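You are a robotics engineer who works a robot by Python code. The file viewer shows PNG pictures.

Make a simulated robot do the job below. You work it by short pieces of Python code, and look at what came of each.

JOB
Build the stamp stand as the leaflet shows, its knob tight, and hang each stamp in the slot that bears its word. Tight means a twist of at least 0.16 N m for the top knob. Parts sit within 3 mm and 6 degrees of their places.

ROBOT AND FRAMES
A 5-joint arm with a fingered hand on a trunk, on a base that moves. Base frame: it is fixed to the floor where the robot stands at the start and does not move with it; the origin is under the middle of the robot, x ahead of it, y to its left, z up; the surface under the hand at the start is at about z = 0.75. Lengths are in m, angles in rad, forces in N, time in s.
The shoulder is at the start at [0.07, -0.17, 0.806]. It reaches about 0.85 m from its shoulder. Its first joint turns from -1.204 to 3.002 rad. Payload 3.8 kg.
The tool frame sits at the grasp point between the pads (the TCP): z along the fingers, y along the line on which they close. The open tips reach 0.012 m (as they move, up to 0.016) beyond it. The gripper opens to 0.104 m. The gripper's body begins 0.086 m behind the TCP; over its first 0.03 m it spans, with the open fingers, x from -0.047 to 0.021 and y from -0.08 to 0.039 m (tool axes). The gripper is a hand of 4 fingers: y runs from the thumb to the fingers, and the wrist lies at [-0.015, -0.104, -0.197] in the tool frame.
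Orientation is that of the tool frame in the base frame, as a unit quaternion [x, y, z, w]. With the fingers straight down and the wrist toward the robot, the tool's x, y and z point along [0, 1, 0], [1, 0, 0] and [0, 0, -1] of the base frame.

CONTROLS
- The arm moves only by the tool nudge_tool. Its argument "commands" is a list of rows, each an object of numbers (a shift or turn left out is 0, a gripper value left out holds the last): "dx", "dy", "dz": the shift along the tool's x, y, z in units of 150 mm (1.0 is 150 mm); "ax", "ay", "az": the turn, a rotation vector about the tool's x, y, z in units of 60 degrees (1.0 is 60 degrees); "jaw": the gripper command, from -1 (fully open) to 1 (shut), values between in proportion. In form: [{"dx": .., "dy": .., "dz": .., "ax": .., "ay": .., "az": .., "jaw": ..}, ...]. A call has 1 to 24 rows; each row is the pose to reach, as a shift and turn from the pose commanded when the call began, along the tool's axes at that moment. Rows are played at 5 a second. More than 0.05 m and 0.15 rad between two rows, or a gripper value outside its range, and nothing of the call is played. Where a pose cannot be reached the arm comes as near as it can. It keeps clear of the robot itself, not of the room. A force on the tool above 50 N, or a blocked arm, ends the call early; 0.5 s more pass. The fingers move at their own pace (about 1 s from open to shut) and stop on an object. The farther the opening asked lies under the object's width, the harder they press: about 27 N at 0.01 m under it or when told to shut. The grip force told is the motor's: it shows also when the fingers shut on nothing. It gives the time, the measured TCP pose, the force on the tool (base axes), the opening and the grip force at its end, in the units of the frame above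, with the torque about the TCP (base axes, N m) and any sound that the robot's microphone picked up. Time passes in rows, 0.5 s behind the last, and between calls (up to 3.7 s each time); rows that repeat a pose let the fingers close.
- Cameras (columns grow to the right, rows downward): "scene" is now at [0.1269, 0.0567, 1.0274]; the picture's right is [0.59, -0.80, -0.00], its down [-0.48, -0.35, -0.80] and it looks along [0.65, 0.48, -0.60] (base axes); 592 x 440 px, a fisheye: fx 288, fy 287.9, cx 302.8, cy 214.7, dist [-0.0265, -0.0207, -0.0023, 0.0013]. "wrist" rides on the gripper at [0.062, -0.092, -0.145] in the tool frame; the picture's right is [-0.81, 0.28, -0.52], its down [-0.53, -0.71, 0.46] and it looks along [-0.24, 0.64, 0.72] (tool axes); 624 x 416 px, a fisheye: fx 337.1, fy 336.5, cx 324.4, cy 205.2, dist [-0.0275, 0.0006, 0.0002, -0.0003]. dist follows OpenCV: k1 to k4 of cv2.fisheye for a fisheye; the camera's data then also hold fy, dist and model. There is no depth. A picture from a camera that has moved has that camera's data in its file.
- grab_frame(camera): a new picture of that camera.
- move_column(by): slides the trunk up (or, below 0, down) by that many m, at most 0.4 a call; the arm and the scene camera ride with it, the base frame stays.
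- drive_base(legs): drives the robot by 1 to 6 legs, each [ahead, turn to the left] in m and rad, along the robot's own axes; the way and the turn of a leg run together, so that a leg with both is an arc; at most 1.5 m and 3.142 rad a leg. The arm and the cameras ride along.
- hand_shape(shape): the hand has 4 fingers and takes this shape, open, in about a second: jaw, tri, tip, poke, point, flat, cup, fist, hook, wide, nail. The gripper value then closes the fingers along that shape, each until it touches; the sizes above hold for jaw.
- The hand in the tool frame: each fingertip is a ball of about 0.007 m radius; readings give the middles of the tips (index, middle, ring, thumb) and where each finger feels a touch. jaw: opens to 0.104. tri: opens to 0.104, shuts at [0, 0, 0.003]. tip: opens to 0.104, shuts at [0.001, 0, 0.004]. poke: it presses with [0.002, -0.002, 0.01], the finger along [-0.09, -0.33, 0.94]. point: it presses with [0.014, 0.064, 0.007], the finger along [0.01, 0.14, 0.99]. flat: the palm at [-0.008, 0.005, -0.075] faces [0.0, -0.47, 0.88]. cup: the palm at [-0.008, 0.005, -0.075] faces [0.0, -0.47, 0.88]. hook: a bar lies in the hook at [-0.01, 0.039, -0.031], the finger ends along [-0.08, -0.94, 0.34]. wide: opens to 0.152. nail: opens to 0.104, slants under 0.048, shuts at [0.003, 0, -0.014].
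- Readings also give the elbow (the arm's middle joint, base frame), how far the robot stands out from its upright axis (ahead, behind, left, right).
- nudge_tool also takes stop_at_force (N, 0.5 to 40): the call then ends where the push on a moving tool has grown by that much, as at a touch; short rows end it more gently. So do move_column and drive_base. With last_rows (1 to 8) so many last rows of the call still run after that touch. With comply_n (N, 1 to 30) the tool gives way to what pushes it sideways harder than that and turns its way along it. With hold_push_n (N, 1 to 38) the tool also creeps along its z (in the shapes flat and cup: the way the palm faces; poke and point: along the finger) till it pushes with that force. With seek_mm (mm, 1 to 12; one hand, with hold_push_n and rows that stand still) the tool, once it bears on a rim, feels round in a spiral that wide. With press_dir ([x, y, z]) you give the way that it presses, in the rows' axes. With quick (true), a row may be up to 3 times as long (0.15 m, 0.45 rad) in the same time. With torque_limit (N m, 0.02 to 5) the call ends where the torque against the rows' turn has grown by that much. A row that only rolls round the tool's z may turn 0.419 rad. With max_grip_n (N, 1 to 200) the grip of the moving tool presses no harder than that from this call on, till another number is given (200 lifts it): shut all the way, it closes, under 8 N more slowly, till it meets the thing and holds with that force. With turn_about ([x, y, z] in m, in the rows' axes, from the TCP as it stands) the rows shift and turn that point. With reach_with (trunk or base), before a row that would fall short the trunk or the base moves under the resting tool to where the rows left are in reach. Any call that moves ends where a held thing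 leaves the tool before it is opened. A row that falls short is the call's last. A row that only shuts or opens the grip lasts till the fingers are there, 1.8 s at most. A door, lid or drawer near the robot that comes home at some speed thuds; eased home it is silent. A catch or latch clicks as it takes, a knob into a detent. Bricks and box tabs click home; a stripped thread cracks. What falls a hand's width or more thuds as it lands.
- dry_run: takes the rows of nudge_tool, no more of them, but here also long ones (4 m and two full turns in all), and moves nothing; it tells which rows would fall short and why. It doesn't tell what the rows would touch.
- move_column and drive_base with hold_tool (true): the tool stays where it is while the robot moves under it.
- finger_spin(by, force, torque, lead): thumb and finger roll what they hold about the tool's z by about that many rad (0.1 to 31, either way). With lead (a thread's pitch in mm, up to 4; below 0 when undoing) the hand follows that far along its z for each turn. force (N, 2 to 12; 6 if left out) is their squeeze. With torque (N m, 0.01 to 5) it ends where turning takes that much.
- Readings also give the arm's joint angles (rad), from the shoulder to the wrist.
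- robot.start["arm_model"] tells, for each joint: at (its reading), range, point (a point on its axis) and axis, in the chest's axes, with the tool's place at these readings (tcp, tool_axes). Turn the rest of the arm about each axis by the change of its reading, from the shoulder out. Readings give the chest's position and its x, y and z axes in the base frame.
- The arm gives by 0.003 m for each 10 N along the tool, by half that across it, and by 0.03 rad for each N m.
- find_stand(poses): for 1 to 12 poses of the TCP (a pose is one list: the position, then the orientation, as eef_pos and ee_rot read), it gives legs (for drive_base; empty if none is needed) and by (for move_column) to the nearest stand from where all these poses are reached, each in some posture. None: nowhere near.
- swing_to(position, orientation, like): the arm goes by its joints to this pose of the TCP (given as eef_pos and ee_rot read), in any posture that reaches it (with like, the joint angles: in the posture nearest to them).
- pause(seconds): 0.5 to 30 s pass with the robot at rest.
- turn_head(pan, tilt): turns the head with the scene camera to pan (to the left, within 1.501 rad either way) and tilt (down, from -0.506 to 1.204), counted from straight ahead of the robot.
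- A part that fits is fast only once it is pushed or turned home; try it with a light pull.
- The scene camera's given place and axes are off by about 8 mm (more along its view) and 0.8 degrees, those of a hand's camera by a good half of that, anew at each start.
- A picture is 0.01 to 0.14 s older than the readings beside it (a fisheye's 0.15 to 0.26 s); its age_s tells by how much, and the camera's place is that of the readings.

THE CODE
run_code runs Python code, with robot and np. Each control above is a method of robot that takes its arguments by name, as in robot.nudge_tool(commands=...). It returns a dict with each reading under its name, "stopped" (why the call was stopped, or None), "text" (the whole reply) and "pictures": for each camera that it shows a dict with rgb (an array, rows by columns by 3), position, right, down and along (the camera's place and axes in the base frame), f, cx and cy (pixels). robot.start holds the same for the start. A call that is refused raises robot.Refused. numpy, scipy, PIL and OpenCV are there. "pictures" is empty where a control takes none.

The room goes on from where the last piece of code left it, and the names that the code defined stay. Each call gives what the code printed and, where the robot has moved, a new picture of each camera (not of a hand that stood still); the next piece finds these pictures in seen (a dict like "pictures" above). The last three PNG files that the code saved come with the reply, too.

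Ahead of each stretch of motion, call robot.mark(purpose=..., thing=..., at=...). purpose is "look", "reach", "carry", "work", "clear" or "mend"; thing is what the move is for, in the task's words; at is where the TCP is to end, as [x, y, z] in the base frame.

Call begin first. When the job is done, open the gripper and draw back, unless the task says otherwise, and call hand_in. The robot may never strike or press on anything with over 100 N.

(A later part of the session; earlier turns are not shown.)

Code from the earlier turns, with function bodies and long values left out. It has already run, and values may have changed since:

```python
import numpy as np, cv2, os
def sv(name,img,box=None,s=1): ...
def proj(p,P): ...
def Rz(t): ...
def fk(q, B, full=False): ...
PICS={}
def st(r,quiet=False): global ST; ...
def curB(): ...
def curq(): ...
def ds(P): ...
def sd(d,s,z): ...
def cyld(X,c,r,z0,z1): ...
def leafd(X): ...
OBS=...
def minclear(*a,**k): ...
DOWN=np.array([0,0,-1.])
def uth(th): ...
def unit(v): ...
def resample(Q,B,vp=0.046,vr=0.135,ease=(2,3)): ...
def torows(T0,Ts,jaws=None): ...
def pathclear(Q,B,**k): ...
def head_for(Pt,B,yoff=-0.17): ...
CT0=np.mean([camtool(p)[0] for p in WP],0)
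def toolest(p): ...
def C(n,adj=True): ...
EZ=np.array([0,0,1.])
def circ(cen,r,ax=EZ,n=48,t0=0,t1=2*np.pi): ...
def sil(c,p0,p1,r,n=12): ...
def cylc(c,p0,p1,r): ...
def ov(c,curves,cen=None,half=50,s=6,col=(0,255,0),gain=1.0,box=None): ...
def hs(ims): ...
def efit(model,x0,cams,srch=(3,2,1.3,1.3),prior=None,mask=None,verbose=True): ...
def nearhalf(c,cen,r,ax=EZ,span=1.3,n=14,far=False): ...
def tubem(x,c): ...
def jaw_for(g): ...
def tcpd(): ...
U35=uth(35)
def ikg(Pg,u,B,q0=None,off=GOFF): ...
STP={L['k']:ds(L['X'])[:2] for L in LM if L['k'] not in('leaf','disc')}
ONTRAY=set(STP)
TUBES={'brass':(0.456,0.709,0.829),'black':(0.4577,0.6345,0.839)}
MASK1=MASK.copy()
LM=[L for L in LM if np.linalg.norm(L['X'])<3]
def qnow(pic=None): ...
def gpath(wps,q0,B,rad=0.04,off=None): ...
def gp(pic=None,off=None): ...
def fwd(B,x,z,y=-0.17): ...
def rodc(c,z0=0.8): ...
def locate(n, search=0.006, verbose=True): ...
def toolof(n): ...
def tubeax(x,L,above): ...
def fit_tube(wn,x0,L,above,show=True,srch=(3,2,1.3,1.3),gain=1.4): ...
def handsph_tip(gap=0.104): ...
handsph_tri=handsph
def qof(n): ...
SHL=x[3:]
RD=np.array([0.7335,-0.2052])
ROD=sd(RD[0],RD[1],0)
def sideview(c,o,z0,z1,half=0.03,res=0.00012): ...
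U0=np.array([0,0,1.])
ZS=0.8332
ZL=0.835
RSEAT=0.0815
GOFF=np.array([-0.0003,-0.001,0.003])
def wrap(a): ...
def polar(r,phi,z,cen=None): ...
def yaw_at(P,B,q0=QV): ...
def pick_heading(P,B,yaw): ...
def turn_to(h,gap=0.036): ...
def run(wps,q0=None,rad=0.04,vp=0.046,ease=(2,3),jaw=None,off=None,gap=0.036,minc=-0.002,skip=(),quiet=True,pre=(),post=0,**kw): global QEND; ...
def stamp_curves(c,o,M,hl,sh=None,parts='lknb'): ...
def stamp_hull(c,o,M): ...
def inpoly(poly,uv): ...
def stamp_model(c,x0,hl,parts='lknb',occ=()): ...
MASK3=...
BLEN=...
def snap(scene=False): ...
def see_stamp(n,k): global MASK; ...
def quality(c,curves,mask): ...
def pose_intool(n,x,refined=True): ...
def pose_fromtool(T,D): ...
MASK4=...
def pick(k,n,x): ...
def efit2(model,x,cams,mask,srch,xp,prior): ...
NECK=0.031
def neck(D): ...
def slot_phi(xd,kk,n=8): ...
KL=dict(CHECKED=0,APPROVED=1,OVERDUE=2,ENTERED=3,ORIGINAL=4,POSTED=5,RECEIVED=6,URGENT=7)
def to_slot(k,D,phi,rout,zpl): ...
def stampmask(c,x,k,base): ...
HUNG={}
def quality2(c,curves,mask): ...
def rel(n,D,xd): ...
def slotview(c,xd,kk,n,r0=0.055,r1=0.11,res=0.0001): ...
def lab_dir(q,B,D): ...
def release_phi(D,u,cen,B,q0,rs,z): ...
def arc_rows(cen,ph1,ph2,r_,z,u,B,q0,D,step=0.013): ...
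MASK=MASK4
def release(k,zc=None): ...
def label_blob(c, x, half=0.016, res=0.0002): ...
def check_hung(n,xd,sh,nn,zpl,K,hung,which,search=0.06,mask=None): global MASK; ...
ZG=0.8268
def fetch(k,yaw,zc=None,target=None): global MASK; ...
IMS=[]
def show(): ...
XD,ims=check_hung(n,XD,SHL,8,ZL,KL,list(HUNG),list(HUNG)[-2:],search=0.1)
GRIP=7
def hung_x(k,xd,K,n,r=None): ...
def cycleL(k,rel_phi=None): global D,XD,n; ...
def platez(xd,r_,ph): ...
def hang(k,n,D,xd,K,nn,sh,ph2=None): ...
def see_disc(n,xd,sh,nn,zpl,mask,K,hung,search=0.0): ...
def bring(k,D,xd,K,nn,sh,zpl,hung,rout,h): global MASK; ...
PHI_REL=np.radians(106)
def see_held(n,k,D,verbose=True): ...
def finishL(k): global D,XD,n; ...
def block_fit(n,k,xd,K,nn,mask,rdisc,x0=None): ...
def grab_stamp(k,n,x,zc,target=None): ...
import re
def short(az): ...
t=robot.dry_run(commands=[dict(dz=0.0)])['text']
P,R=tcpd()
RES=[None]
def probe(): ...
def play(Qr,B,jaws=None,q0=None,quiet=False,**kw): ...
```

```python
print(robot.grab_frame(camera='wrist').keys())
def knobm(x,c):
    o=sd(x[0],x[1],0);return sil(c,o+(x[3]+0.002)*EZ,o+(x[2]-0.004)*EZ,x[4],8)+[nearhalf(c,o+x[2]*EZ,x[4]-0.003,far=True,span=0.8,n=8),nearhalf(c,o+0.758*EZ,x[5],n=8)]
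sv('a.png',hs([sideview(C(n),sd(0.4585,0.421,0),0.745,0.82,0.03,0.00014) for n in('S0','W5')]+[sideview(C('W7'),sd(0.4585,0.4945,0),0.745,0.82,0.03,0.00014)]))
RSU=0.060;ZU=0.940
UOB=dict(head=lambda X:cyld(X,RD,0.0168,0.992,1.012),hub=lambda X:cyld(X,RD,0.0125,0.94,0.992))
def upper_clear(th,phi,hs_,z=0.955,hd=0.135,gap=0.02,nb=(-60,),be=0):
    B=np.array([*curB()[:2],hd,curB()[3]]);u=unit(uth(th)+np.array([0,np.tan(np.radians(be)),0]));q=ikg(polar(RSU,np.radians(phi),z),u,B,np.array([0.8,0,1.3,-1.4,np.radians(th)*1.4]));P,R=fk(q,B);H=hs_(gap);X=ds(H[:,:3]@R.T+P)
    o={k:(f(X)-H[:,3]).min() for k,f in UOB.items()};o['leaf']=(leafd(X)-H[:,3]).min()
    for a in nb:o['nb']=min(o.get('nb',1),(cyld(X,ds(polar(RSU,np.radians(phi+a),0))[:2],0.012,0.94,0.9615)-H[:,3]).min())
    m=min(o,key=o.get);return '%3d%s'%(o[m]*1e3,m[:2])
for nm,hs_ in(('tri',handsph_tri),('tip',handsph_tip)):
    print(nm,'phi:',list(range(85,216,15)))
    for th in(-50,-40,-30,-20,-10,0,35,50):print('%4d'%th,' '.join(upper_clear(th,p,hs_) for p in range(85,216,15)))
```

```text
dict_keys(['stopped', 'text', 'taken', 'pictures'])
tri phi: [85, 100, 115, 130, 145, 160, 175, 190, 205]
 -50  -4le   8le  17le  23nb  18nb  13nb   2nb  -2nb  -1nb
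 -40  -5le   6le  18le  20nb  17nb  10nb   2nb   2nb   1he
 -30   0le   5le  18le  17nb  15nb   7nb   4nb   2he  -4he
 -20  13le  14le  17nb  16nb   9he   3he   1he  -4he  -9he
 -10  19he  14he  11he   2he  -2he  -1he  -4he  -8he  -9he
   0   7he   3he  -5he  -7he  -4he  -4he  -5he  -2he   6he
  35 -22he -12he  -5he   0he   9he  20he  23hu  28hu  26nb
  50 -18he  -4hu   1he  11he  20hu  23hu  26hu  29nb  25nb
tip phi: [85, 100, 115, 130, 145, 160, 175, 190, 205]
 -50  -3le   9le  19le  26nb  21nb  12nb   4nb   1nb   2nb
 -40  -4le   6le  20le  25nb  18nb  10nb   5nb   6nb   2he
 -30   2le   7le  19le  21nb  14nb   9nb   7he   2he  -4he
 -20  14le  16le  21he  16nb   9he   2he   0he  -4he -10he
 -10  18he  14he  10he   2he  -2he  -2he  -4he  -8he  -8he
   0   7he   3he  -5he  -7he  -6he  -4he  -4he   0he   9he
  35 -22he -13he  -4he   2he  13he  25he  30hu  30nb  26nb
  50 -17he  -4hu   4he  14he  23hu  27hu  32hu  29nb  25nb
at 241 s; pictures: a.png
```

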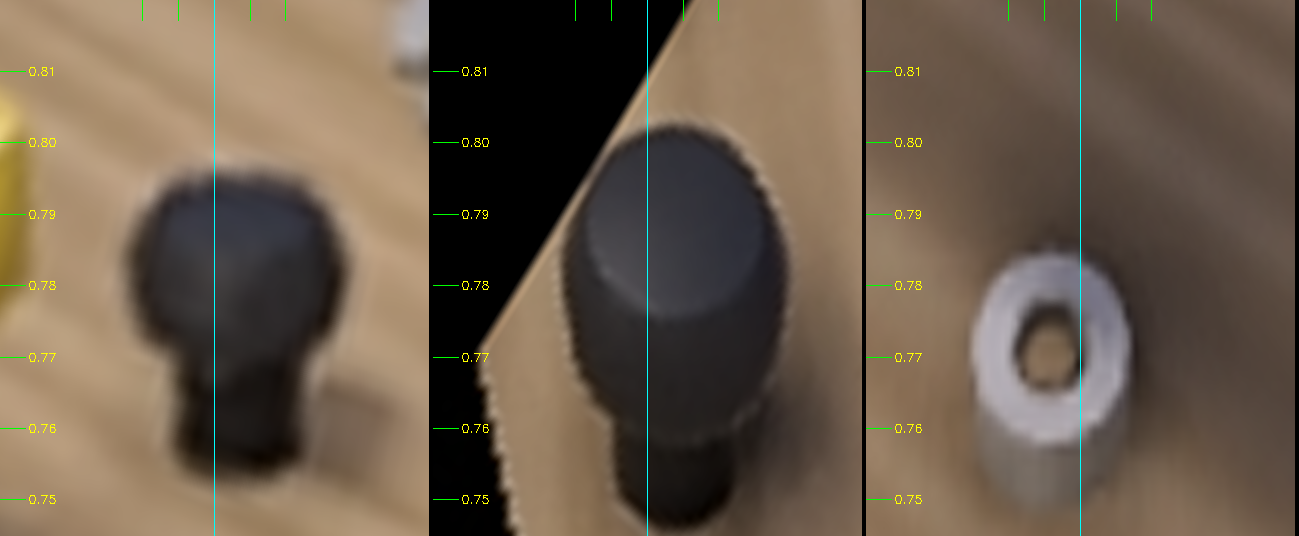

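```python
def toolplane(n,x0,y0=-0.07,y1=0.07,z0=-0.10,z1=0.02,res=0.00025):
    c=C(n,False);P,R=toolest(PICS[n]);Y,Z=np.meshgrid(np.arange(y0,y1,res),np.arange(z0,z1,res))
    uv=proj(c,np.c_[np.full(Y.size,x0),Y.ravel(),Z.ravel()]@R.T+P).reshape(Y.shape+(2,)).astype(np.float32);im=cv2.remap((255*(c['rgb']/255.)**0.7).astype(np.uint8),uv[...,0],uv[...,1],cv2.INTER_CUBIC)
    for v in np.arange(-0.1,0.1,0.01):
        cv2.line(im,(int((v-y0)/res),0),(int((v-y0)/res),8),(0,255,0),1);cv2.line(im,(0,int((v-z0)/res)),(8,int((v-z0)/res)),(0,255,0),1)
    for s in handsph_tri(0.017):
        if abs(s[0]-x0)<0.006:cv2.circle(im,(int((s[1]-y0)/res),int((s[2]-z0)/res)),int(s[3]/res),(0,255,0),1)
    return im
sv('a.png',hs([toolplane('W33',0.009),toolplane('W33',0.0)]))
UOB=dict(head=lambda X:cyld(X,RD,0.0155,0.989,1.005),hub=lambda X:cyld(X,RD,0.0125,0.94,0.989))
for z in(0.951,0.975):
    print('z',z,'phi:',list(range(85,196,15)))
    for th in(-30,-20,-10,0):print('%4d'%th,' '.join(upper_clear(th,p,handsph_tri,z=z,gap=0.02 if z>0.96 else 0.034) for p in range(85,196,15)))
```

```text
z 0.951 phi: [85, 100, 115, 130, 145, 160, 175, 190]
 -30   0le   4le  16le  11nb   9nb   1nb   0nb   1he
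 -20  12le  14le  12nb   9nb   5nb   2nb   0he  -6he
 -10  16nb  11nb   9nb   3he  -1he  -2he  -6he  -6hu
   0   8he   4he  -3he  -6he  -4he  -5he  -6he  -1he
z 0.975 phi: [85, 100, 115, 130, 145, 160, 175, 190]
 -30   2le  12le  25le  26nb  23nb  19nb  13he   3he
 -20  15le  17le  25nb  26he  20he  12he   3he  -1he
 -10  25he  21he  18he  15he   9he   1he   0he  -4he
   0  12he  10he   8he   5he  -1he   0he  -2he   1he
at 241 s; pictures: a.png
```

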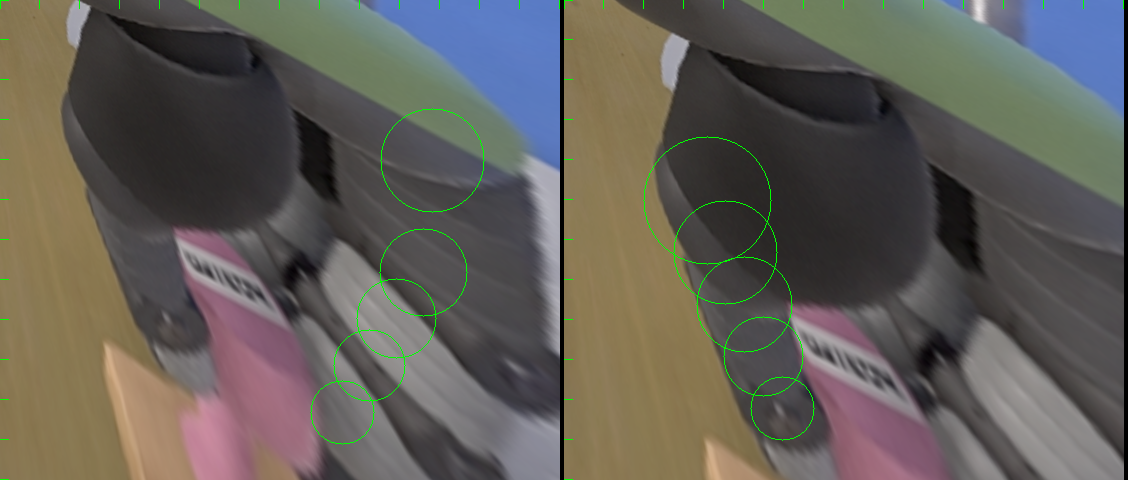

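```python
B=curB()
for hd in(0.135,0.08,0.03):
    b=np.array([B[0],B[1],hd,B[3]]);y,q=yaw_at(polar(RSEAT,np.radians(125),0.85),b);y2,q2=yaw_at(polar(0.119,np.radians(149),0.86),b);print(hd,np.degrees(y).round(1),q.round(2),q2.round(2),minclear(q,b,gap=0.036,skip=('discL',)))
for yw in(66,62,58,54):
    h,y,q,dh=pick_heading(sd(*STP['ORIGINAL'],ZG),B,np.radians(yw));b=np.array([B[0],B[1],h,B[3]]);y3,q3=yaw_at(sd(*STP['ORIGINAL'],ZG+0.085),b,q);print(yw,round(h,2),round(dh,2),np.degrees([y,y3]).round(1),q.round(2),q3.round(2))
```

```text
0.135 -9.7 [ 0.59  0.01  1.26 -1.21  0.01] [ 0.43  0.03  1.56 -1.35  0.05] (0.023, 'rod')
0.08 -7.3 [ 0.62 -0.05  1.2  -1.18 -0.07] [ 0.46 -0.03  1.52 -1.34 -0.04] (0.023, 'rod')
0.03 -5.3 [ 0.65 -0.1   1.15 -1.16 -0.13] [ 0.49 -0.08  1.47 -1.32 -0.12] (0.023, 'rod')
66 1.94 0.24 [65.8 61.3] [ 0.16  0.32  1.79 -1.38  0.54] [ 0.27  0.35  1.96 -1.69  0.57]
62 2.0 0.3 [61.9 55.9] [ 0.12  0.39  1.82 -1.42  0.68] [ 0.24  0.43  1.98 -1.73  0.73]
58 2.05 0.35 [58.1 50.5] [ 0.08  0.45  1.84 -1.45  0.82] [ 0.21  0.49  2.   -1.78  0.87]
54 2.09 0.39 [54.5 45.4] [ 0.05  0.5   1.85 -1.48  0.93] [ 0.19  0.54  2.   -1.83  1.  ]
at 241 s; pictures: none, as the robot has not moved
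```

```python
def bring(k,D,xd,K,nn,sh,zpl,hung,rout,h):
    global MASK
    turn_to(h,0.02);ph=slot_phi(xd,K[k],nn);r=to_slot(k,D,ph,rout,platez(xd,rout-0.03,ph));assert not r['stopped']
    n=snap();MASK=MASK4;locate(n,verbose=False);xs_,D2,im2,ql=see_held(n,k,D);IMS.append(im2)
    if ql>0.6 and abs(D2[0][2]-D[0][2])<0.003:D=D2
    else:print('kept earlier hold')
    x2,im3,qd=see_disc(n,xd,sh,nn,zpl,stampmask(C(n),xs_,k,MASK4),K,hung,search=0.06);IMS.append(im3)
    r_,ph,dz=rel(n,D,x2);print('neck r %.4f phi %.1f dz %.4f slot %.1f'%(r_,np.degrees(ph),dz,np.degrees(slot_phi(x2,K[k],nn))))
    assert qd>0.55 and abs(wrap(x2[5]-xd[5]))<0.06
    return n,D,x2
k='ORIGINAL'
try:
    D=fetch(k,np.radians(55.5))
    n,D,XD=bring(k,D,XD,KL,8,SHL,ZL,list(HUNG),0.119,0.04);print(curB())
finally:show()
```

```text
ORIGINAL on tray [0.314  0.6692 3.183 ] moved [-0.6  0.9] quality 0.77
ORIGINAL on tray [0.314  0.667  3.1754] moved [-0.6 -1.4] quality 0.72
top in tool [ 2.  -2.2 -4.8] off [ 2.  -0.6  0. ]
lift 0.0132 5.1 None
ORIGINAL held: top [-3.5 -0.5 -4.1] axis [-0.046 -0.015 -0.999] label -32.2 quality 0.72
ORIGINAL held: top [-3.5 -1.  -4.7] axis [-0.021 -0.032 -0.999] label -31.2 quality 0.59
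kept earlier hold
disc [ 0.7337 -0.2056  0.8352  0.0121 -0.0086 -6.8307] deg -391.4 quality 0.79
neck r 0.1191 phi 149.2 dz 0.0024 slot 148.6
[0.0133 0.1331 0.0675 1.2658]
at 259 s; pictures: scene, wrist, a.png
```

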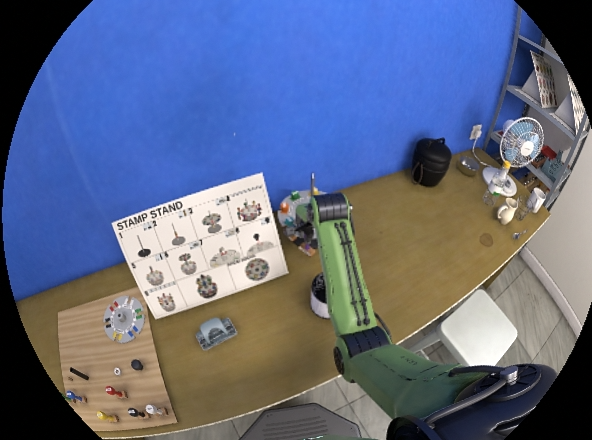

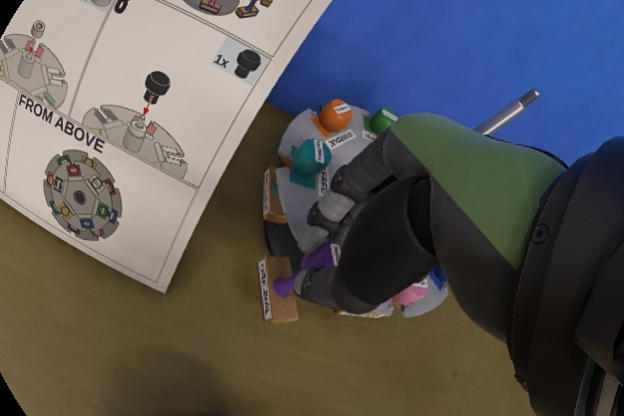

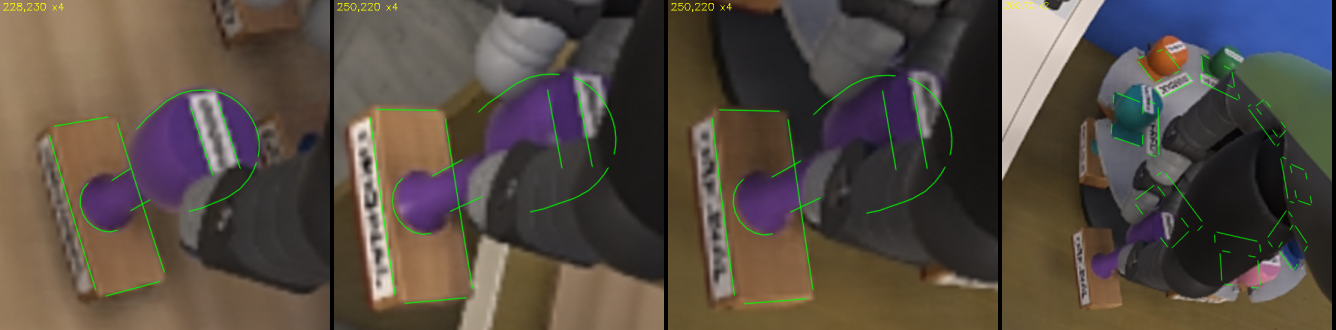

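```python
print(ST['touch'],ST['fingertips'],ST['finger_gap'],ST['finger_force'])
def fit_from(n,k,top,axis,labdeg,pxy=0.0015):
    c=C(n);T=toolof(n);z=unit(axis);l=np.array([np.cos(np.radians(labdeg)),np.sin(np.radians(labdeg)),0]);l=unit(l-z*(l@z));x=xg=pose_fromtool(T,(np.array(top),np.stack([l,np.cross(z,l),z],1)))
    for s in((3,2.2),(2,1.3)):
        md=stamp_model(c,x,BLEN[k]);x=efit2(md,x,[c],MASK4,s,xg,[pxy,0.0007,0.003,0.08,0.08,0.3])
    md=stamp_model(c,x,BLEN[k]);ql=quality(c,md(x,c),MASK4);D2=pose_intool(n,x)
    print('top',(D2[0]*1e3).round(1),'axis',D2[1][:,2].round(3),'label',np.degrees(np.arctan2(D2[1][1,0],D2[1][0,0])).round(1),'q',ql);return ql,x,D2,ov(c,md(x,c),sd(x[0],x[1],x[2]-0.025),half=55,s=5,gain=1.5)
out=[fit_from(n,k,t,a,-32) for t,a in(([-0.008,0,-0.005],[-0.12,0,-1]),([-0.006,0,-0.008],[-0.07,0.01,-1]),([-0.004,0,-0.011],[-0.03,0.02,-1]))]
sv('a.png',hs([o[3] for o in out]))
```

```text
[[0.0038, 0.0068, 0.0038], [-0.0081, 0.0127, 0.0033], None, [-0.0005, -0.0085, 0.0027]] [[0.009, 0.0098, 0.0036], [-0.0091, 0.0172, 0.0032], [-0.025, -0.0052, -0.0651], [-0.0004, -0.015, 0.0026]] 0.0139 4.6
top [-7.1  0.3 -8.2] axis [-0.099  0.025 -0.995] label -31.8 q 0.62
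top [ -6.3  -0.9 -10. ] axis [-0.092  0.018 -0.996] label -31.5 q 0.69
top [ -4.   -0.2 -12.2] axis [-0.062  0.044 -0.997] label -31.2 q 0.69
at 259 s; pictures: a.png
```

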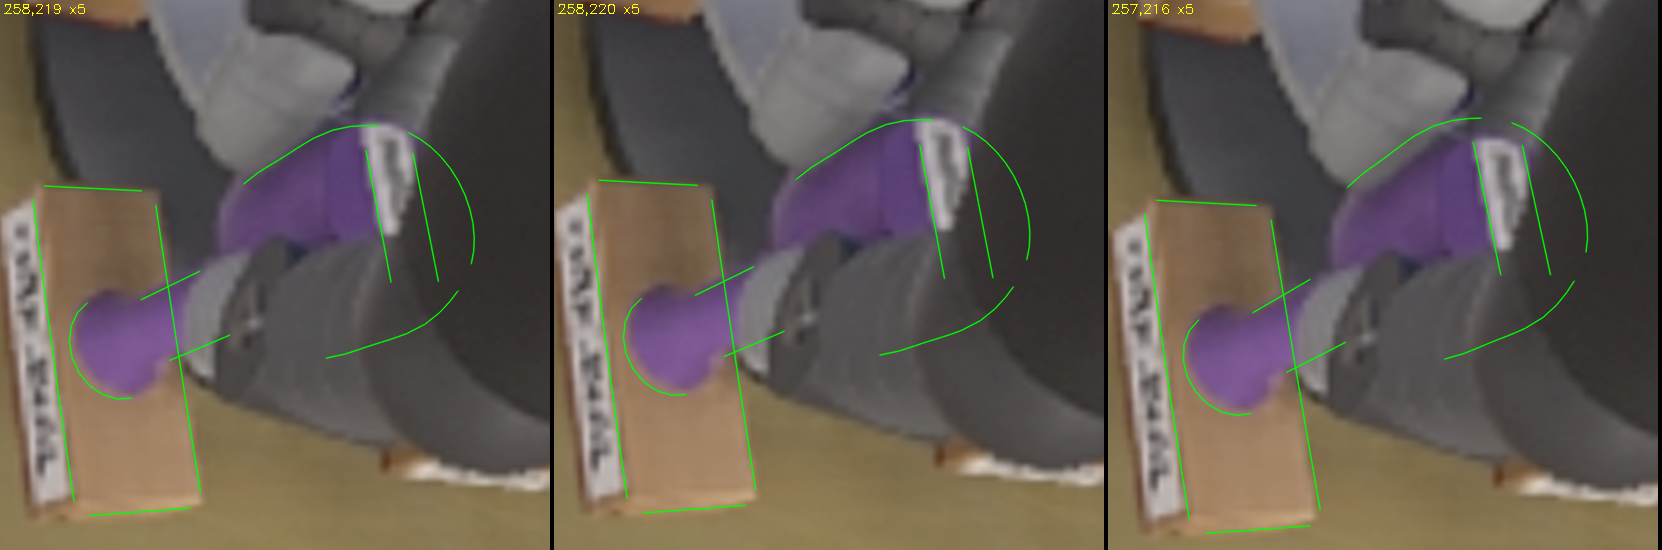

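```python
def tipcentre():
    f=np.array(ST['fingertips'])[[0,1,3],:2];Am=2*(f[1:]-f[0]);b=(f[1:]**2).sum(1)-(f[0]**2).sum();return np.linalg.solve(Am,b)
print(tipcentre())
D=(0.5*(out[0][2][0]+out[1][2][0]),out[1][2][1])
def hang(k,n,D,xd,K,nn,sh,ph2=None):
    B=curB();q0=qof(n);u0=fk(q0,B)[1].T@DOWN;u=unit(0.2*u0-0.8*D[1][:,2]);ph1=slot_phi(xd,K[k],nn);rs=(sh[0]+sh[1])/2;z=platez(xd,rs,ph1)+0.0005;cen=xd[:2]
    if ph2 is None:ph2=release_phi(D,u,cen,B,q0,rs,z)
    depth=GOFF[2]-D[0][2];low=min(0.0068,0.0005+NECK-depth-0.0125)
    r0=rel(n,D,xd)[0];rr=[r0-0.001]*(1 if np.linalg.norm(u-u0)>0.02 else 0)+[r for r in rs+np.array([0.031,0.024,0.017,0.010,0.005,0.0027]) if r<r0-0.002]
    Qr=[ikg(polar(r_,ph1,z,cen),u,B,q0,neck(D)) for r_ in rr]
    if abs(ph2-ph1)>0.03:Qr+=arc_rows(cen,ph1,ph2,rs+0.0025,z,u,B,q0,D)
    Qr=np.array(Qr+[ikg(polar(rs+dr,ph2,z-dd,cen),u,B,q0,neck(D)) for dr,dd in((0.0005,low/2),(-0.0002,low))]);cl=pathclear(Qr,B,gap=0.018,skip=('discL','discU'));assert min(list(cl.values())+[1])>0.004,cl
    r=play(Qr,B,q0=q0,quiet=True);print('hang %.0f -> %.0f'%tuple(np.degrees([ph1,ph2])),'z',round(z,4),'low',round(low,4),r['ft_force'],r['finger_gap'],r['stopped'])
    assert not r['stopped'] and np.linalg.norm(r['ft_force'])<7
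    xd=xd.copy();t=ph2-ph1;xd[5]+=t;xd[3:5]=Rz(t)[:2,:2]@xd[3:5];return xd
XD=hang(k,n,D,XD,KL,8,SHL)
n=snap(True);print(ST['touch'],tipcentre())
MASK=MASK4;locate(n,verbose=False);XD,im3,_=see_disc(n,XD,SHL,8,ZL,stampmask(C(n),pose_fromtool(toolof(n),D),k,MASK4),KL,list(HUNG),search=0.1);print(rel(n,D,XD),slot_phi(XD,KL[k]))
sv('a.png',hs([im3,block_fit(n,k,XD,KL,8,MASK4,0.102)[::2,::2]]))
```

```text
[-0.0052  0.001 ]
hang 149 -> 122 z 0.8356 low 0.0068 [-3.4, 2.1, 1.9] 0.014 None
[[0.0059, 0.0075, 0.0031], [-0.0083, 0.0117, 0.0036], None, [-0.001, -0.0101, 0.0021]] [-0.0058  0.0005]
disc [ 0.7336 -0.2055  0.8351 -0.0086 -0.0143 -7.2791] deg -417.1 quality 0.63
(np.float64(0.08384058748006967), np.float64(2.1362847878326656), np.float64(-0.006310326536048794)) 2.1456376588452715
ORIGINAL block yaw -4.0 shift [0.9 2.6] q 0.64
at 265 s; pictures: scene, wrist, a.png
```

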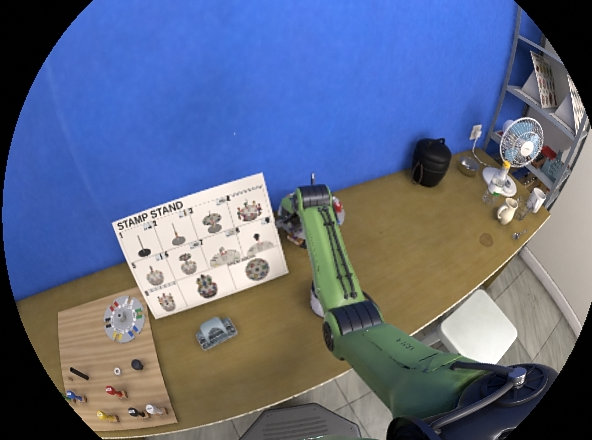

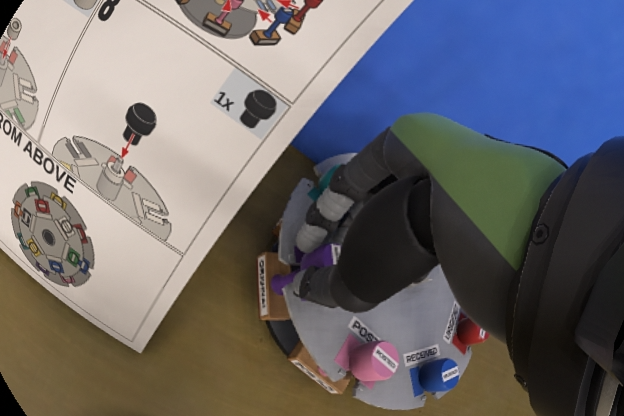

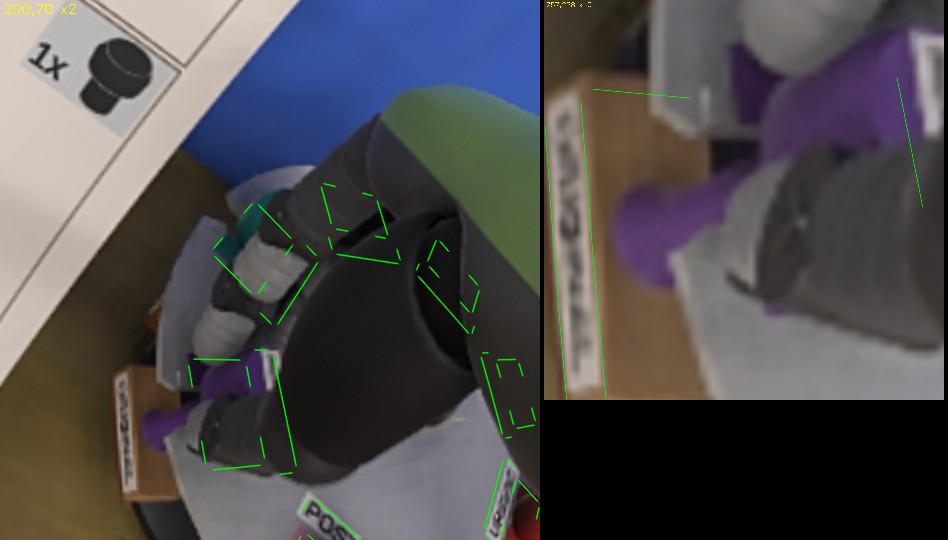

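```python
B=curB();q0=qnow();P,R=fk(q0,B);g=P+R@GOFF
robot.mark(purpose='clear',thing='stamp ORIGINAL',at=[float(v) for v in fwd(B,0.56,0.97)])
r=run([(g+0.045*EZ,R.T@DOWN),(fwd(B,0.56,0.97),U35)],q0=q0,rad=0.025,pre=[jaw_for(0.04)],skip=('discL',));HUNG[k]=1
n=snap(True);XD,ims=check_hung(n,XD,SHL,8,ZL,KL,list(HUNG),list(HUNG),search=0.06);sv('a.png',np.vstack([hs(ims[:4]),hs(ims[4:])]))
```

```text
disc [ 0.7343 -0.2066  0.8355 -0.0095 -0.0018 -7.3442] deg -420.8 quality 0.64
POSTED in slot: r,t,z [81.9  1.3 21.3] yaw 0.0 ncc 0.92
RECEIVED in slot: r,t,z [81.9 -0.  21.3] yaw 0.0 ncc 0.0
URGENT in slot: r,t,z [81.7  2.8 21.3] yaw -1.0 ncc 0.81
CHECKED in slot: r,t,z [81.6  0.2 21.3] yaw -4.0 ncc 0.82
APPROVED in slot: r,t,z [81.9  1.8 21.3] yaw -3.0 ncc 0.69
OVERDUE in slot: r,t,z [82.1 -0.2 21.3] yaw 0.0 ncc 0.9
ENTERED in slot: r,t,z [81.4 -0.9 21.3] yaw 3.0 ncc 0.93
ORIGINAL in slot: r,t,z [81.3 -0.4 21.3] yaw 2.0 ncc 0.94
at 269 s; pictures: scene, wrist, a.png
```

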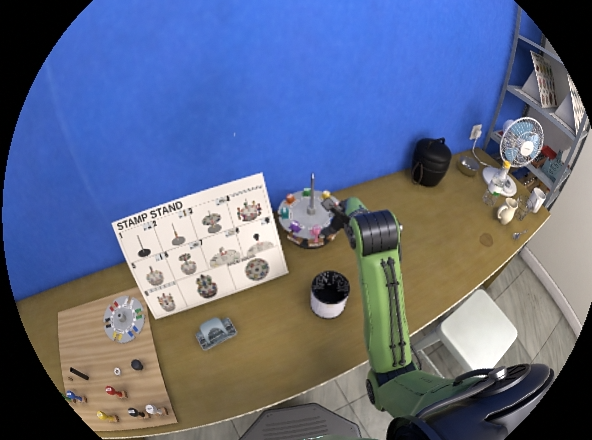

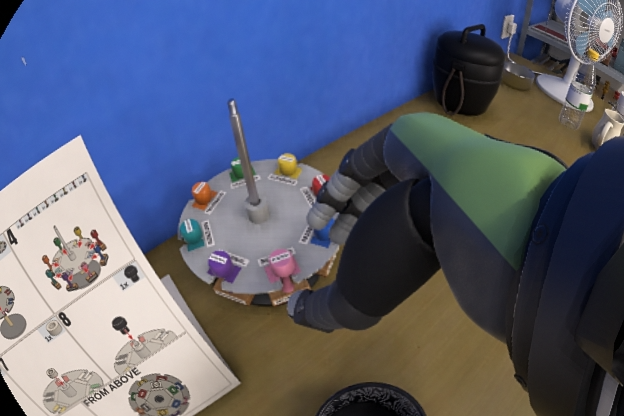

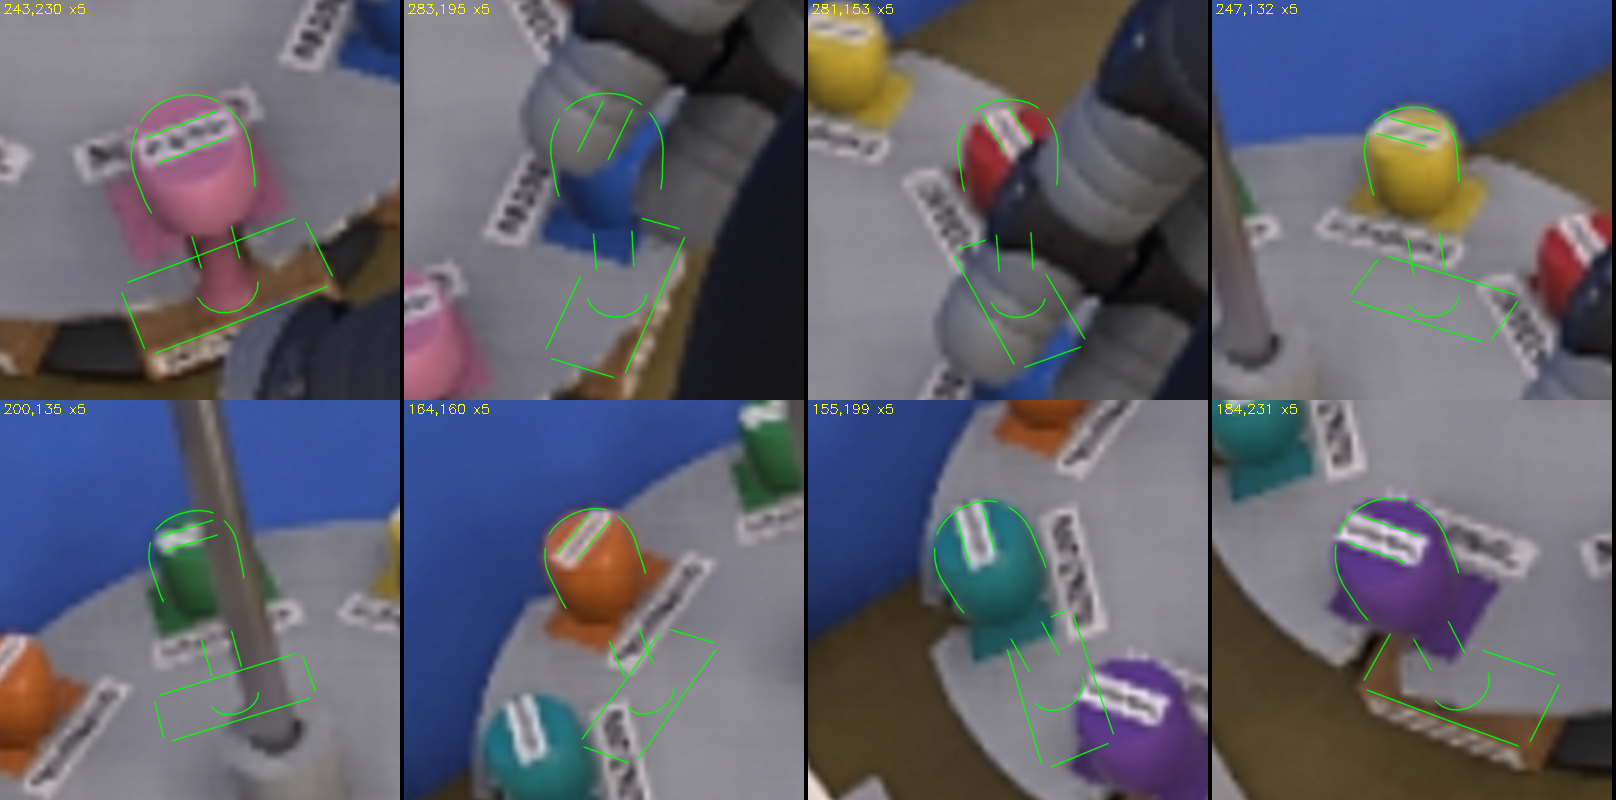

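```python
U38=uth(38);XL_YAW=XD[5];XDL=XD.copy()
OBS['discL']=lambda X:cyld(X,RD,0.102,0.78,0.857)
G2=sd(0.4551,0.635,0.823);B=curB();print(probe())
robot.mark(purpose='reach',thing='black tube',at=[float(v) for v in G2])
h,x=head_for(G2,B);turn_to(h,0.04);TB_=TUBES.pop('black');GOFF=np.array([-0.0003,-0.0005,0.003])
g=gp();r=run([(G2+0.085*EZ+0.3*np.r_[(g-G2)[:2],0],U38),(G2+0.04*EZ,U38)],rad=0.05,gap=0.04,quiet=False)
n=snap(True);MASK=MASK1;locate(n);c=C(n)
def tubetop(x,c): return [circ(sd(x[0],x[1],0.838),0.0077,n=30),circ(sd(x[0],x[1],0.838),0.0052,n=20)]
x=efit(tubetop,[0.4551,0.635],[c],mask=MASK3,srch=(4,2,1.3));print(ds(toolof(n)[0]+toolof(n)[1]@GOFF))
sv('a.png',ov(c,tubem(np.r_[x,0.758,0.838,0.0077],c),box=(260,230,380,360),s=5,gain=1.6))
```

```text
[ 0.058 -0.058]
t 274.8 stop None p [0.2567, 0.7385, 0.8632] F [0.6, -0.5, 0.3] T [-0.01, 0.02, -0.03] gap 0.0411 gf 0.0 q [ 0.258  0.065  1.648 -1.018  0.995] B [0.014  0.1341 1.4472 1.266 ]
W70 7 marks [-0.2  0.  -0.1 -0.3 -0.2 -0.2]
fit [0.455  0.6354] n 15 med 0.13
[0.4561 0.6351 0.8618]
at 275 s; pictures: scene, wrist, a.png
```

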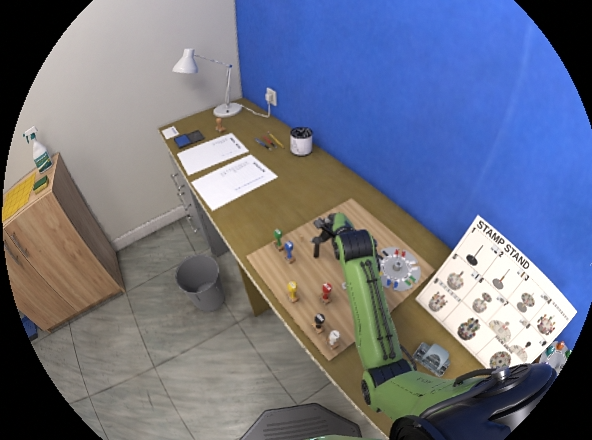

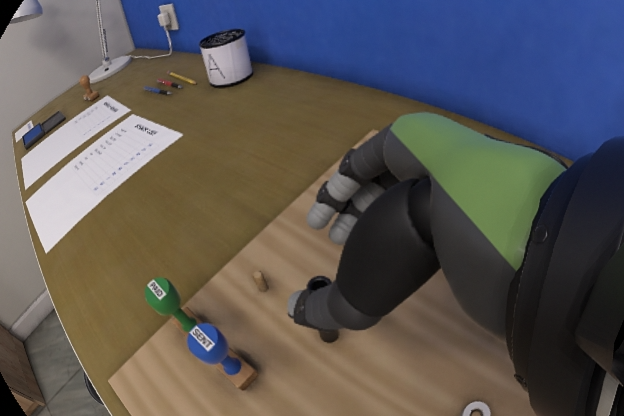

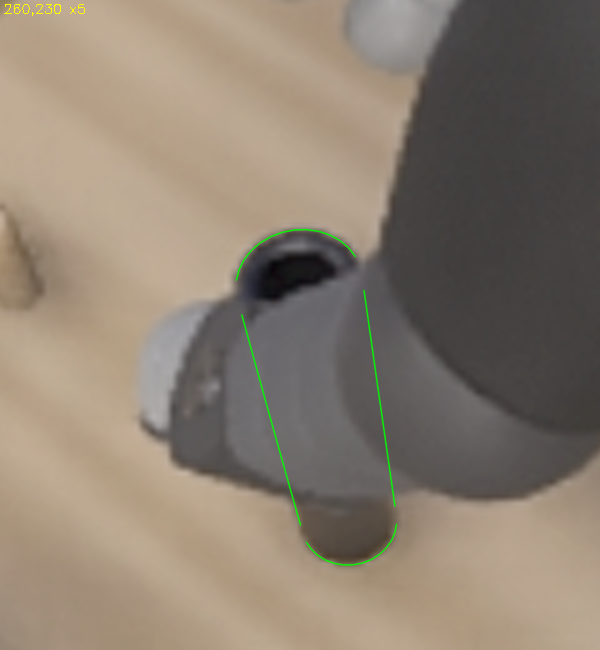

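```python
G2=sd(x[0],x[1],0.823);B=curB()
r=run([(G2+0.022*EZ,U38),(G2,U38)],q0=qof(n),rad=0.008,vp=0.015,ease=(1,2),post=2,jaw=lambda m:[None]*(m-1)+[1.0],gap=0.04,max_grip_n=8,quiet=False);print(r['touch'],r['fingertips'])
n=snap();xk0=fit_tube(n,[0,-0.001,np.radians(38),0,0.0077],0.080,0.015,False)
assert sum(t is not None for t in r['touch'])==3
robot.mark(purpose='carry',thing='black tube',at=[float(v) for v in ROD+0.925*EZ])
r=run([(G2+0.12*EZ,U38),(fwd(B,0.60,1.075),U38)],q0=QEND,rad=0.06,gap=0.015,ease=(4,3),quiet=False);print(r['touch'])
hS,xS=head_for(ROD,curB());turn_to(hS,0.015);print(curB(),ST['touch'],ST['fingertips'])
n=snap(True);xk=fit_tube(n,[-0.001,-0.0005,np.radians(32),-0.03,0.0077],0.080,0.016,True,gain=1.8)
```

```text
t 277.6 stop None p [0.254, 0.738, 0.8257] F [-0.1, -1.5, 0.6] T [-0.03, -0.01, 0.0] gap 0.0077 gf 4.3 q [ 0.239  0.059  1.536 -0.888  0.991] B [0.0139 0.1341 1.4472 1.266 ]
[[0.0062, 0.0024, -0.0014], [-0.0082, 0.0048, 0.0045], None, [0.0002, -0.0108, 0.003]] [[0.0084, 0.0065, 0.0051], [-0.0091, 0.0097, 0.0042], [-0.025, -0.0067, -0.0545], [-0.0002, -0.0173, 0.0027]]
fit [ 0.0006 -0.0013  0.6692  0.0143  0.0078] n 84 med 0.16
theta 38.3 side 0.8 top [0.4528 0.6354 0.8387] bottom [0.4538 0.6354 0.7587]
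t 280.0 stop None p [0.259, 0.7087, 1.0758] F [1.2, -0.1, 0.7] T [0.01, 0.01, 0.04] gap 0.0067 gf 6.0 q [ 0.534  0.094  2.1   -1.749  1.016] B [0.014  0.1341 1.4472 1.266 ]
[[0.0059, 0.0032, 0.0022], [-0.0074, 0.0036, 0.0041], None, [-0.0008, -0.01, 0.0024]]
[0.0137 0.1336 0.0369 1.266 ] [[0.0059, 0.0035, 0.0019], [-0.0056, 0.005, 0.0045], None, [-0.0005, -0.0088, 0.0026]] [[0.0086, 0.0074, 0.0035], [-0.009, 0.0093, 0.0051], [-0.0254, -0.0044, -0.0655], [0.0008, -0.0141, 0.0028]]
fit [-0.0006  0.      0.4982 -0.0255  0.0077] n 85 med 0.19
theta 28.5 side -1.5 top [ 0.5866 -0.1948  1.0891] bottom [ 0.5968 -0.1864  1.0102]
at 284 s; pictures: scene, wrist, a.png
```

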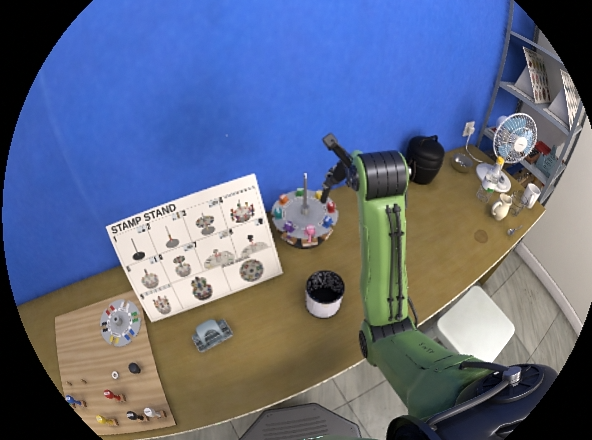

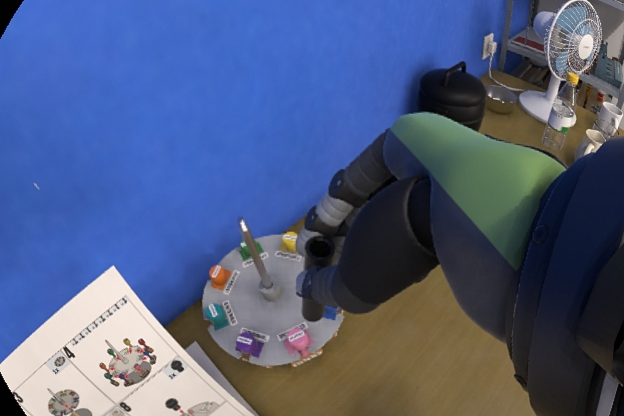

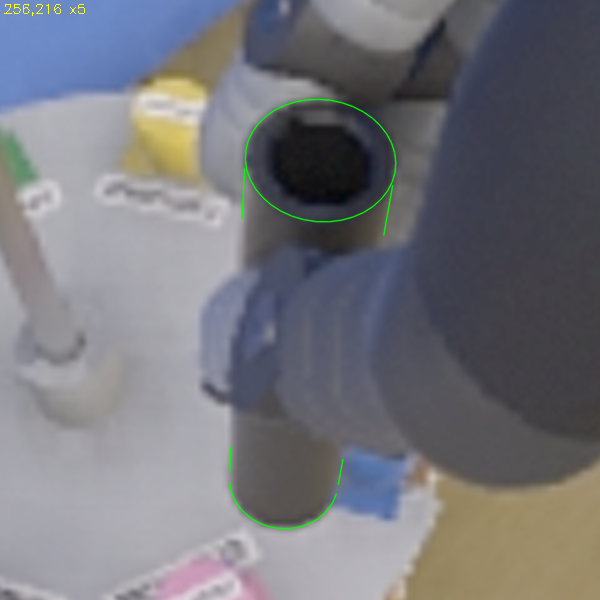

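```python
MASK=MASK1;locate(n);AB=0.017
xk=fit_tube(n,xk,0.080,AB,False);t_,b_,u_=tubeax(xk,0.080,AB);RD=np.array([0.7336,-0.2057]);ROD=sd(RD[0],RD[1],0)
B=curB();r=run([(ROD+1.012*EZ-0.02*np.array([np.cos(B[2]),np.sin(B[2]),0]),u_),(ROD+0.997*EZ,u_)],q0=qof(n),off=b_,rad=0.02,vp=0.035,gap=0.015,quiet=False)
n=snap(True);locate(n);locate('S'+n[1:]);xk=fit_tube(n,xk,0.080,AB,False);t_,b_,u_=tubeax(xk,0.080,AB)
P,R=toolof(n);a,b=P+R@t_,P+R@b_;print(ds(a),ds(b),RD)
XDL,_,_=see_disc(n,XDL,SHL,8,ZL,MASK1,KL,list(HUNG))
sv('a.png',hs([ov(c,cylc(c,a,b,0.0077)+rodc(c,0.86),b,half=hf,s=s,gain=1.3) for c,hf,s in((C(n),45,7),(C('S'+n[1:]),21,15))]))
```

```text
W72 13 marks [-2.5  1.  -0.9 -0.  -2.8 -2.6]
fit [-0.0008 -0.0006  0.4975 -0.0226  0.0077] n 85 med 0.18
theta 28.5 side -1.3 top [ 0.586  -0.1943  1.09  ] bottom [ 0.5964 -0.1861  1.0111]
t 285.4 stop None p [0.7635, 0.0094, 1.0633] F [-0.6, 0.8, -0.4] T [0.03, 0.0, 0.01] gap 0.0066 gf 8.1 q [ 0.89   0.028  1.344 -1.421  0.745] B [0.0139 0.1339 0.0382 1.266 ]
W73 3 marks [-0.   0.9 -0.2 -0.3 -0.1 -0.1]
S73 65 marks [ 0.3  0.1 -0.1 -0.3  0.5  0.1]
fit [-0.0007 -0.0006  0.4846 -0.0257  0.0077] n 81 med 0.17
theta 27.8 side -1.5 top [ 0.7333 -0.209   1.0776] bottom [ 0.734  -0.208   0.9976]
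[ 0.7326 -0.2085  1.0771] [ 0.7333 -0.2075  0.9971] [ 0.7336 -0.2057]
disc [ 0.734  -0.206   0.8349 -0.0023 -0.003  -7.3454] deg -420.9 quality 0.34
at 285 s; pictures: scene, wrist, a.png
```

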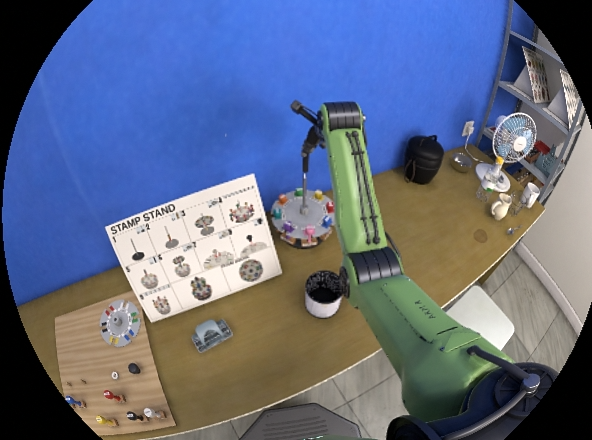

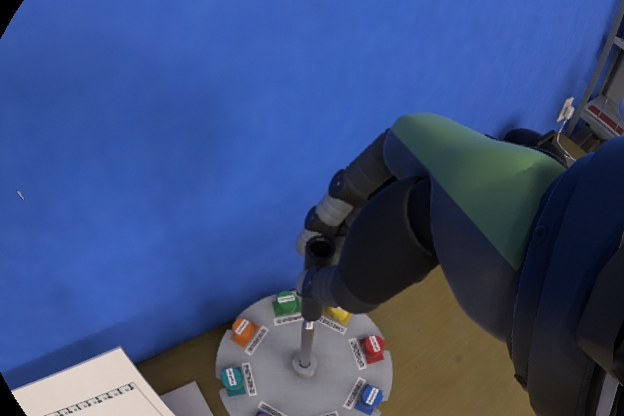

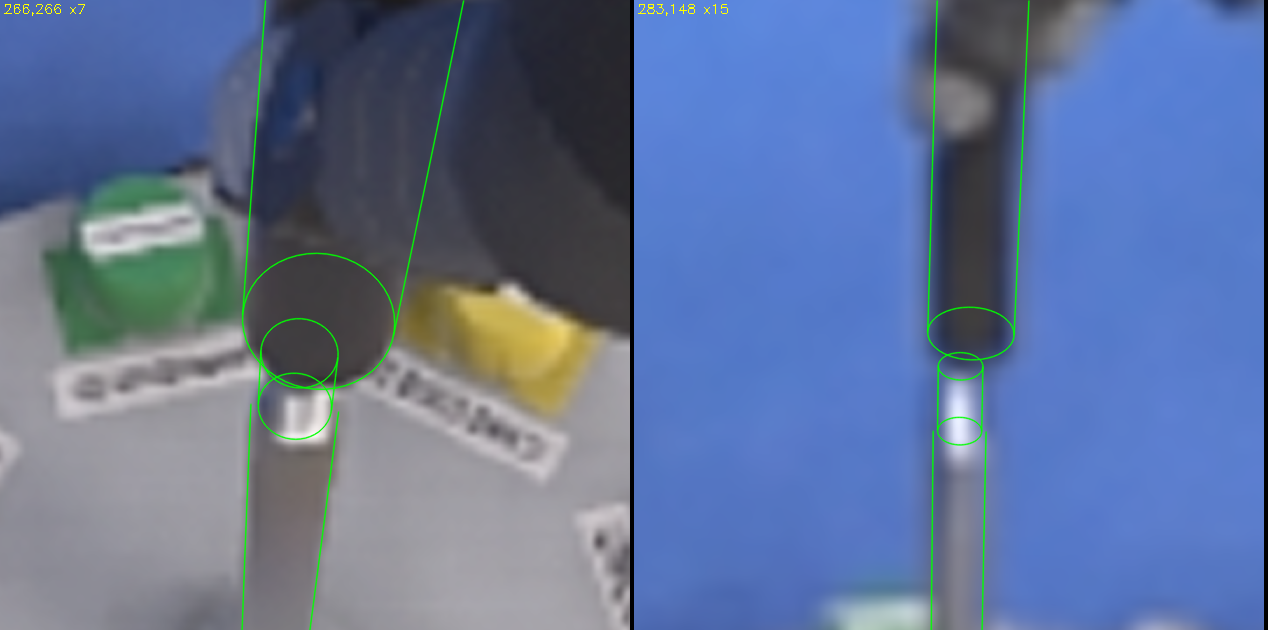

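```python
B=curB();q0=qof(n);Rr=sd(0.7331,-0.2057,0);uh=fk(q0,B)[1].T@DOWN;u2=unit(uh+u_)
Qr=np.array([ikg(Rr+z*EZ,u2,B,q0,b_) for z in [0.996,0.993]+list(np.arange(0.989,0.96,-0.005))])
r=play(Qr,B,q0=q0,stop_at_force=4);print(r['touch'])
n=snap(True);xk=fit_tube(n,xk,0.080,AB,False);t_,b_,u_=tubeax(xk,0.080,AB);P,R=toolest(PICS[n]);a,b=P+R@t_,P+R@b_
sv('a.png',hs([ov(c,cylc(c,a,b,0.0077)+rodc(c,0.86),b,half=hf,s=s,gain=1.3) for c,hf,s in((C(n),45,5),(C('S'+n[1:]),22,10))]))
```

```text
t 287.3 stop None p [0.7621, 0.0101, 1.0303] F [0.2, -0.2, -0.8] T [0.0, -0.02, -0.02] gap 0.0066 gf 7.2 q [ 0.84   0.026  1.323 -1.351  0.728] B [0.0139 0.1339 0.0382 1.266 ]
[[0.007, 0.0031, 0.0021], [-0.0061, 0.004, 0.0055], None, [-0.0007, -0.0084, 0.0028]]
fit [-0.0005 -0.0005  0.4777 -0.0781  0.0077] n 80 med 0.2
theta 27.4 side -4.5 top [ 0.7336 -0.2084  1.045 ] bottom [ 0.7314 -0.2048  0.9651]
at 287 s; pictures: scene, wrist, a.png
```

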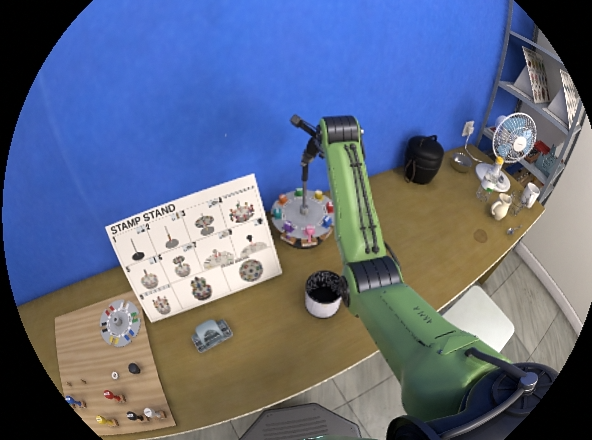

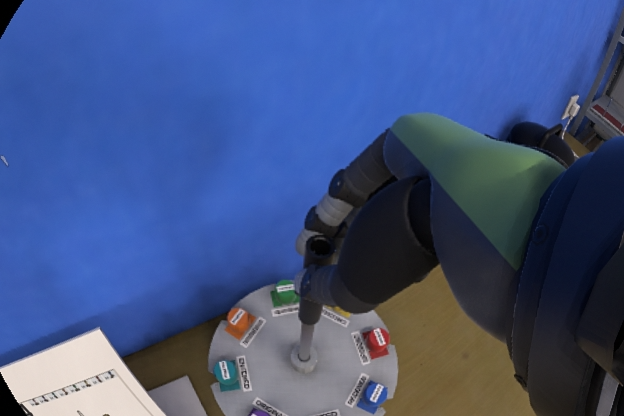

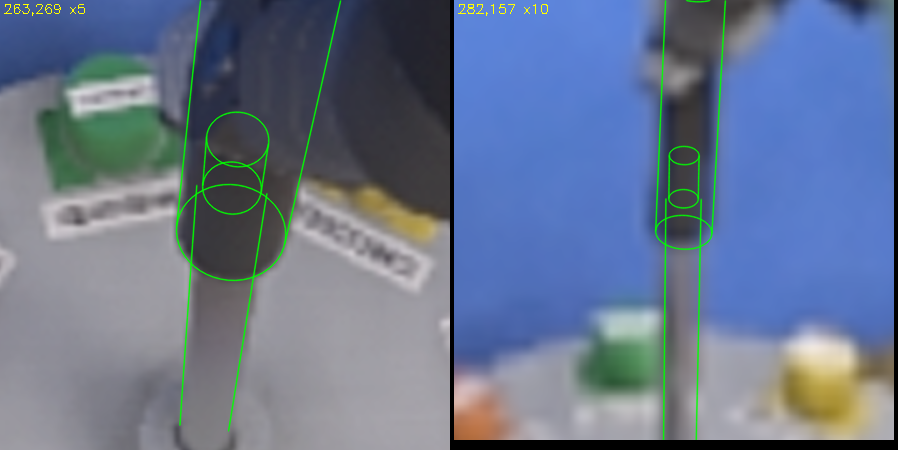

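```python
g_=t_+AB*u_;B=curB();q0=qnow(PICS[n]);P,R=fk(q0,B);Rr=0.25*(P+R@g_)+0.75*(P+R@b_);Rr[2]=0;print(ds(Rr))
u3=unit([-np.sin(np.radians(30)),-0.035,np.cos(np.radians(30))])
r=run([(Rr+1.005*EZ,u2),(Rr+0.96*EZ,u3),(Rr+(0.857+0.063+0.002)*EZ,u3)],q0=q0,off=g_,rad=0.01,vp=0.02,ease=(2,4),gap=0.015,skip=('rod',),quiet=False);print(r['touch'])
n=snap(True);locate(n);c=C(n);P,R=toolof(n);print(ds(P+R@g_))
sv('a.png',ov(c,cylc(c,ROD+0.857*EZ,ROD+0.937*EZ,0.0077)+[circ(ROD+0.857*EZ,0.0126)],box=(260,170,380,360),s=4,gain=1.3))
```

```text
[ 0.7318 -0.2055  0.    ]
t 289.3 stop None p [0.7591, 0.0118, 0.9276] F [0.1, 2.0, 3.7] T [-0.01, 0.0, 0.01] gap 0.0068 gf 8.0 q [ 0.691  0.024  1.206 -1.056  0.768] B [0.0126 0.1343 0.0385 1.2647]
[[0.0063, 0.0032, 0.0027], [-0.0065, 0.0051, 0.0046], None, [-0.0009, -0.0086, 0.0031]]
[ 0.7309 -0.2052  0.9247]
at 289 s; pictures: scene, wrist, a.png
```

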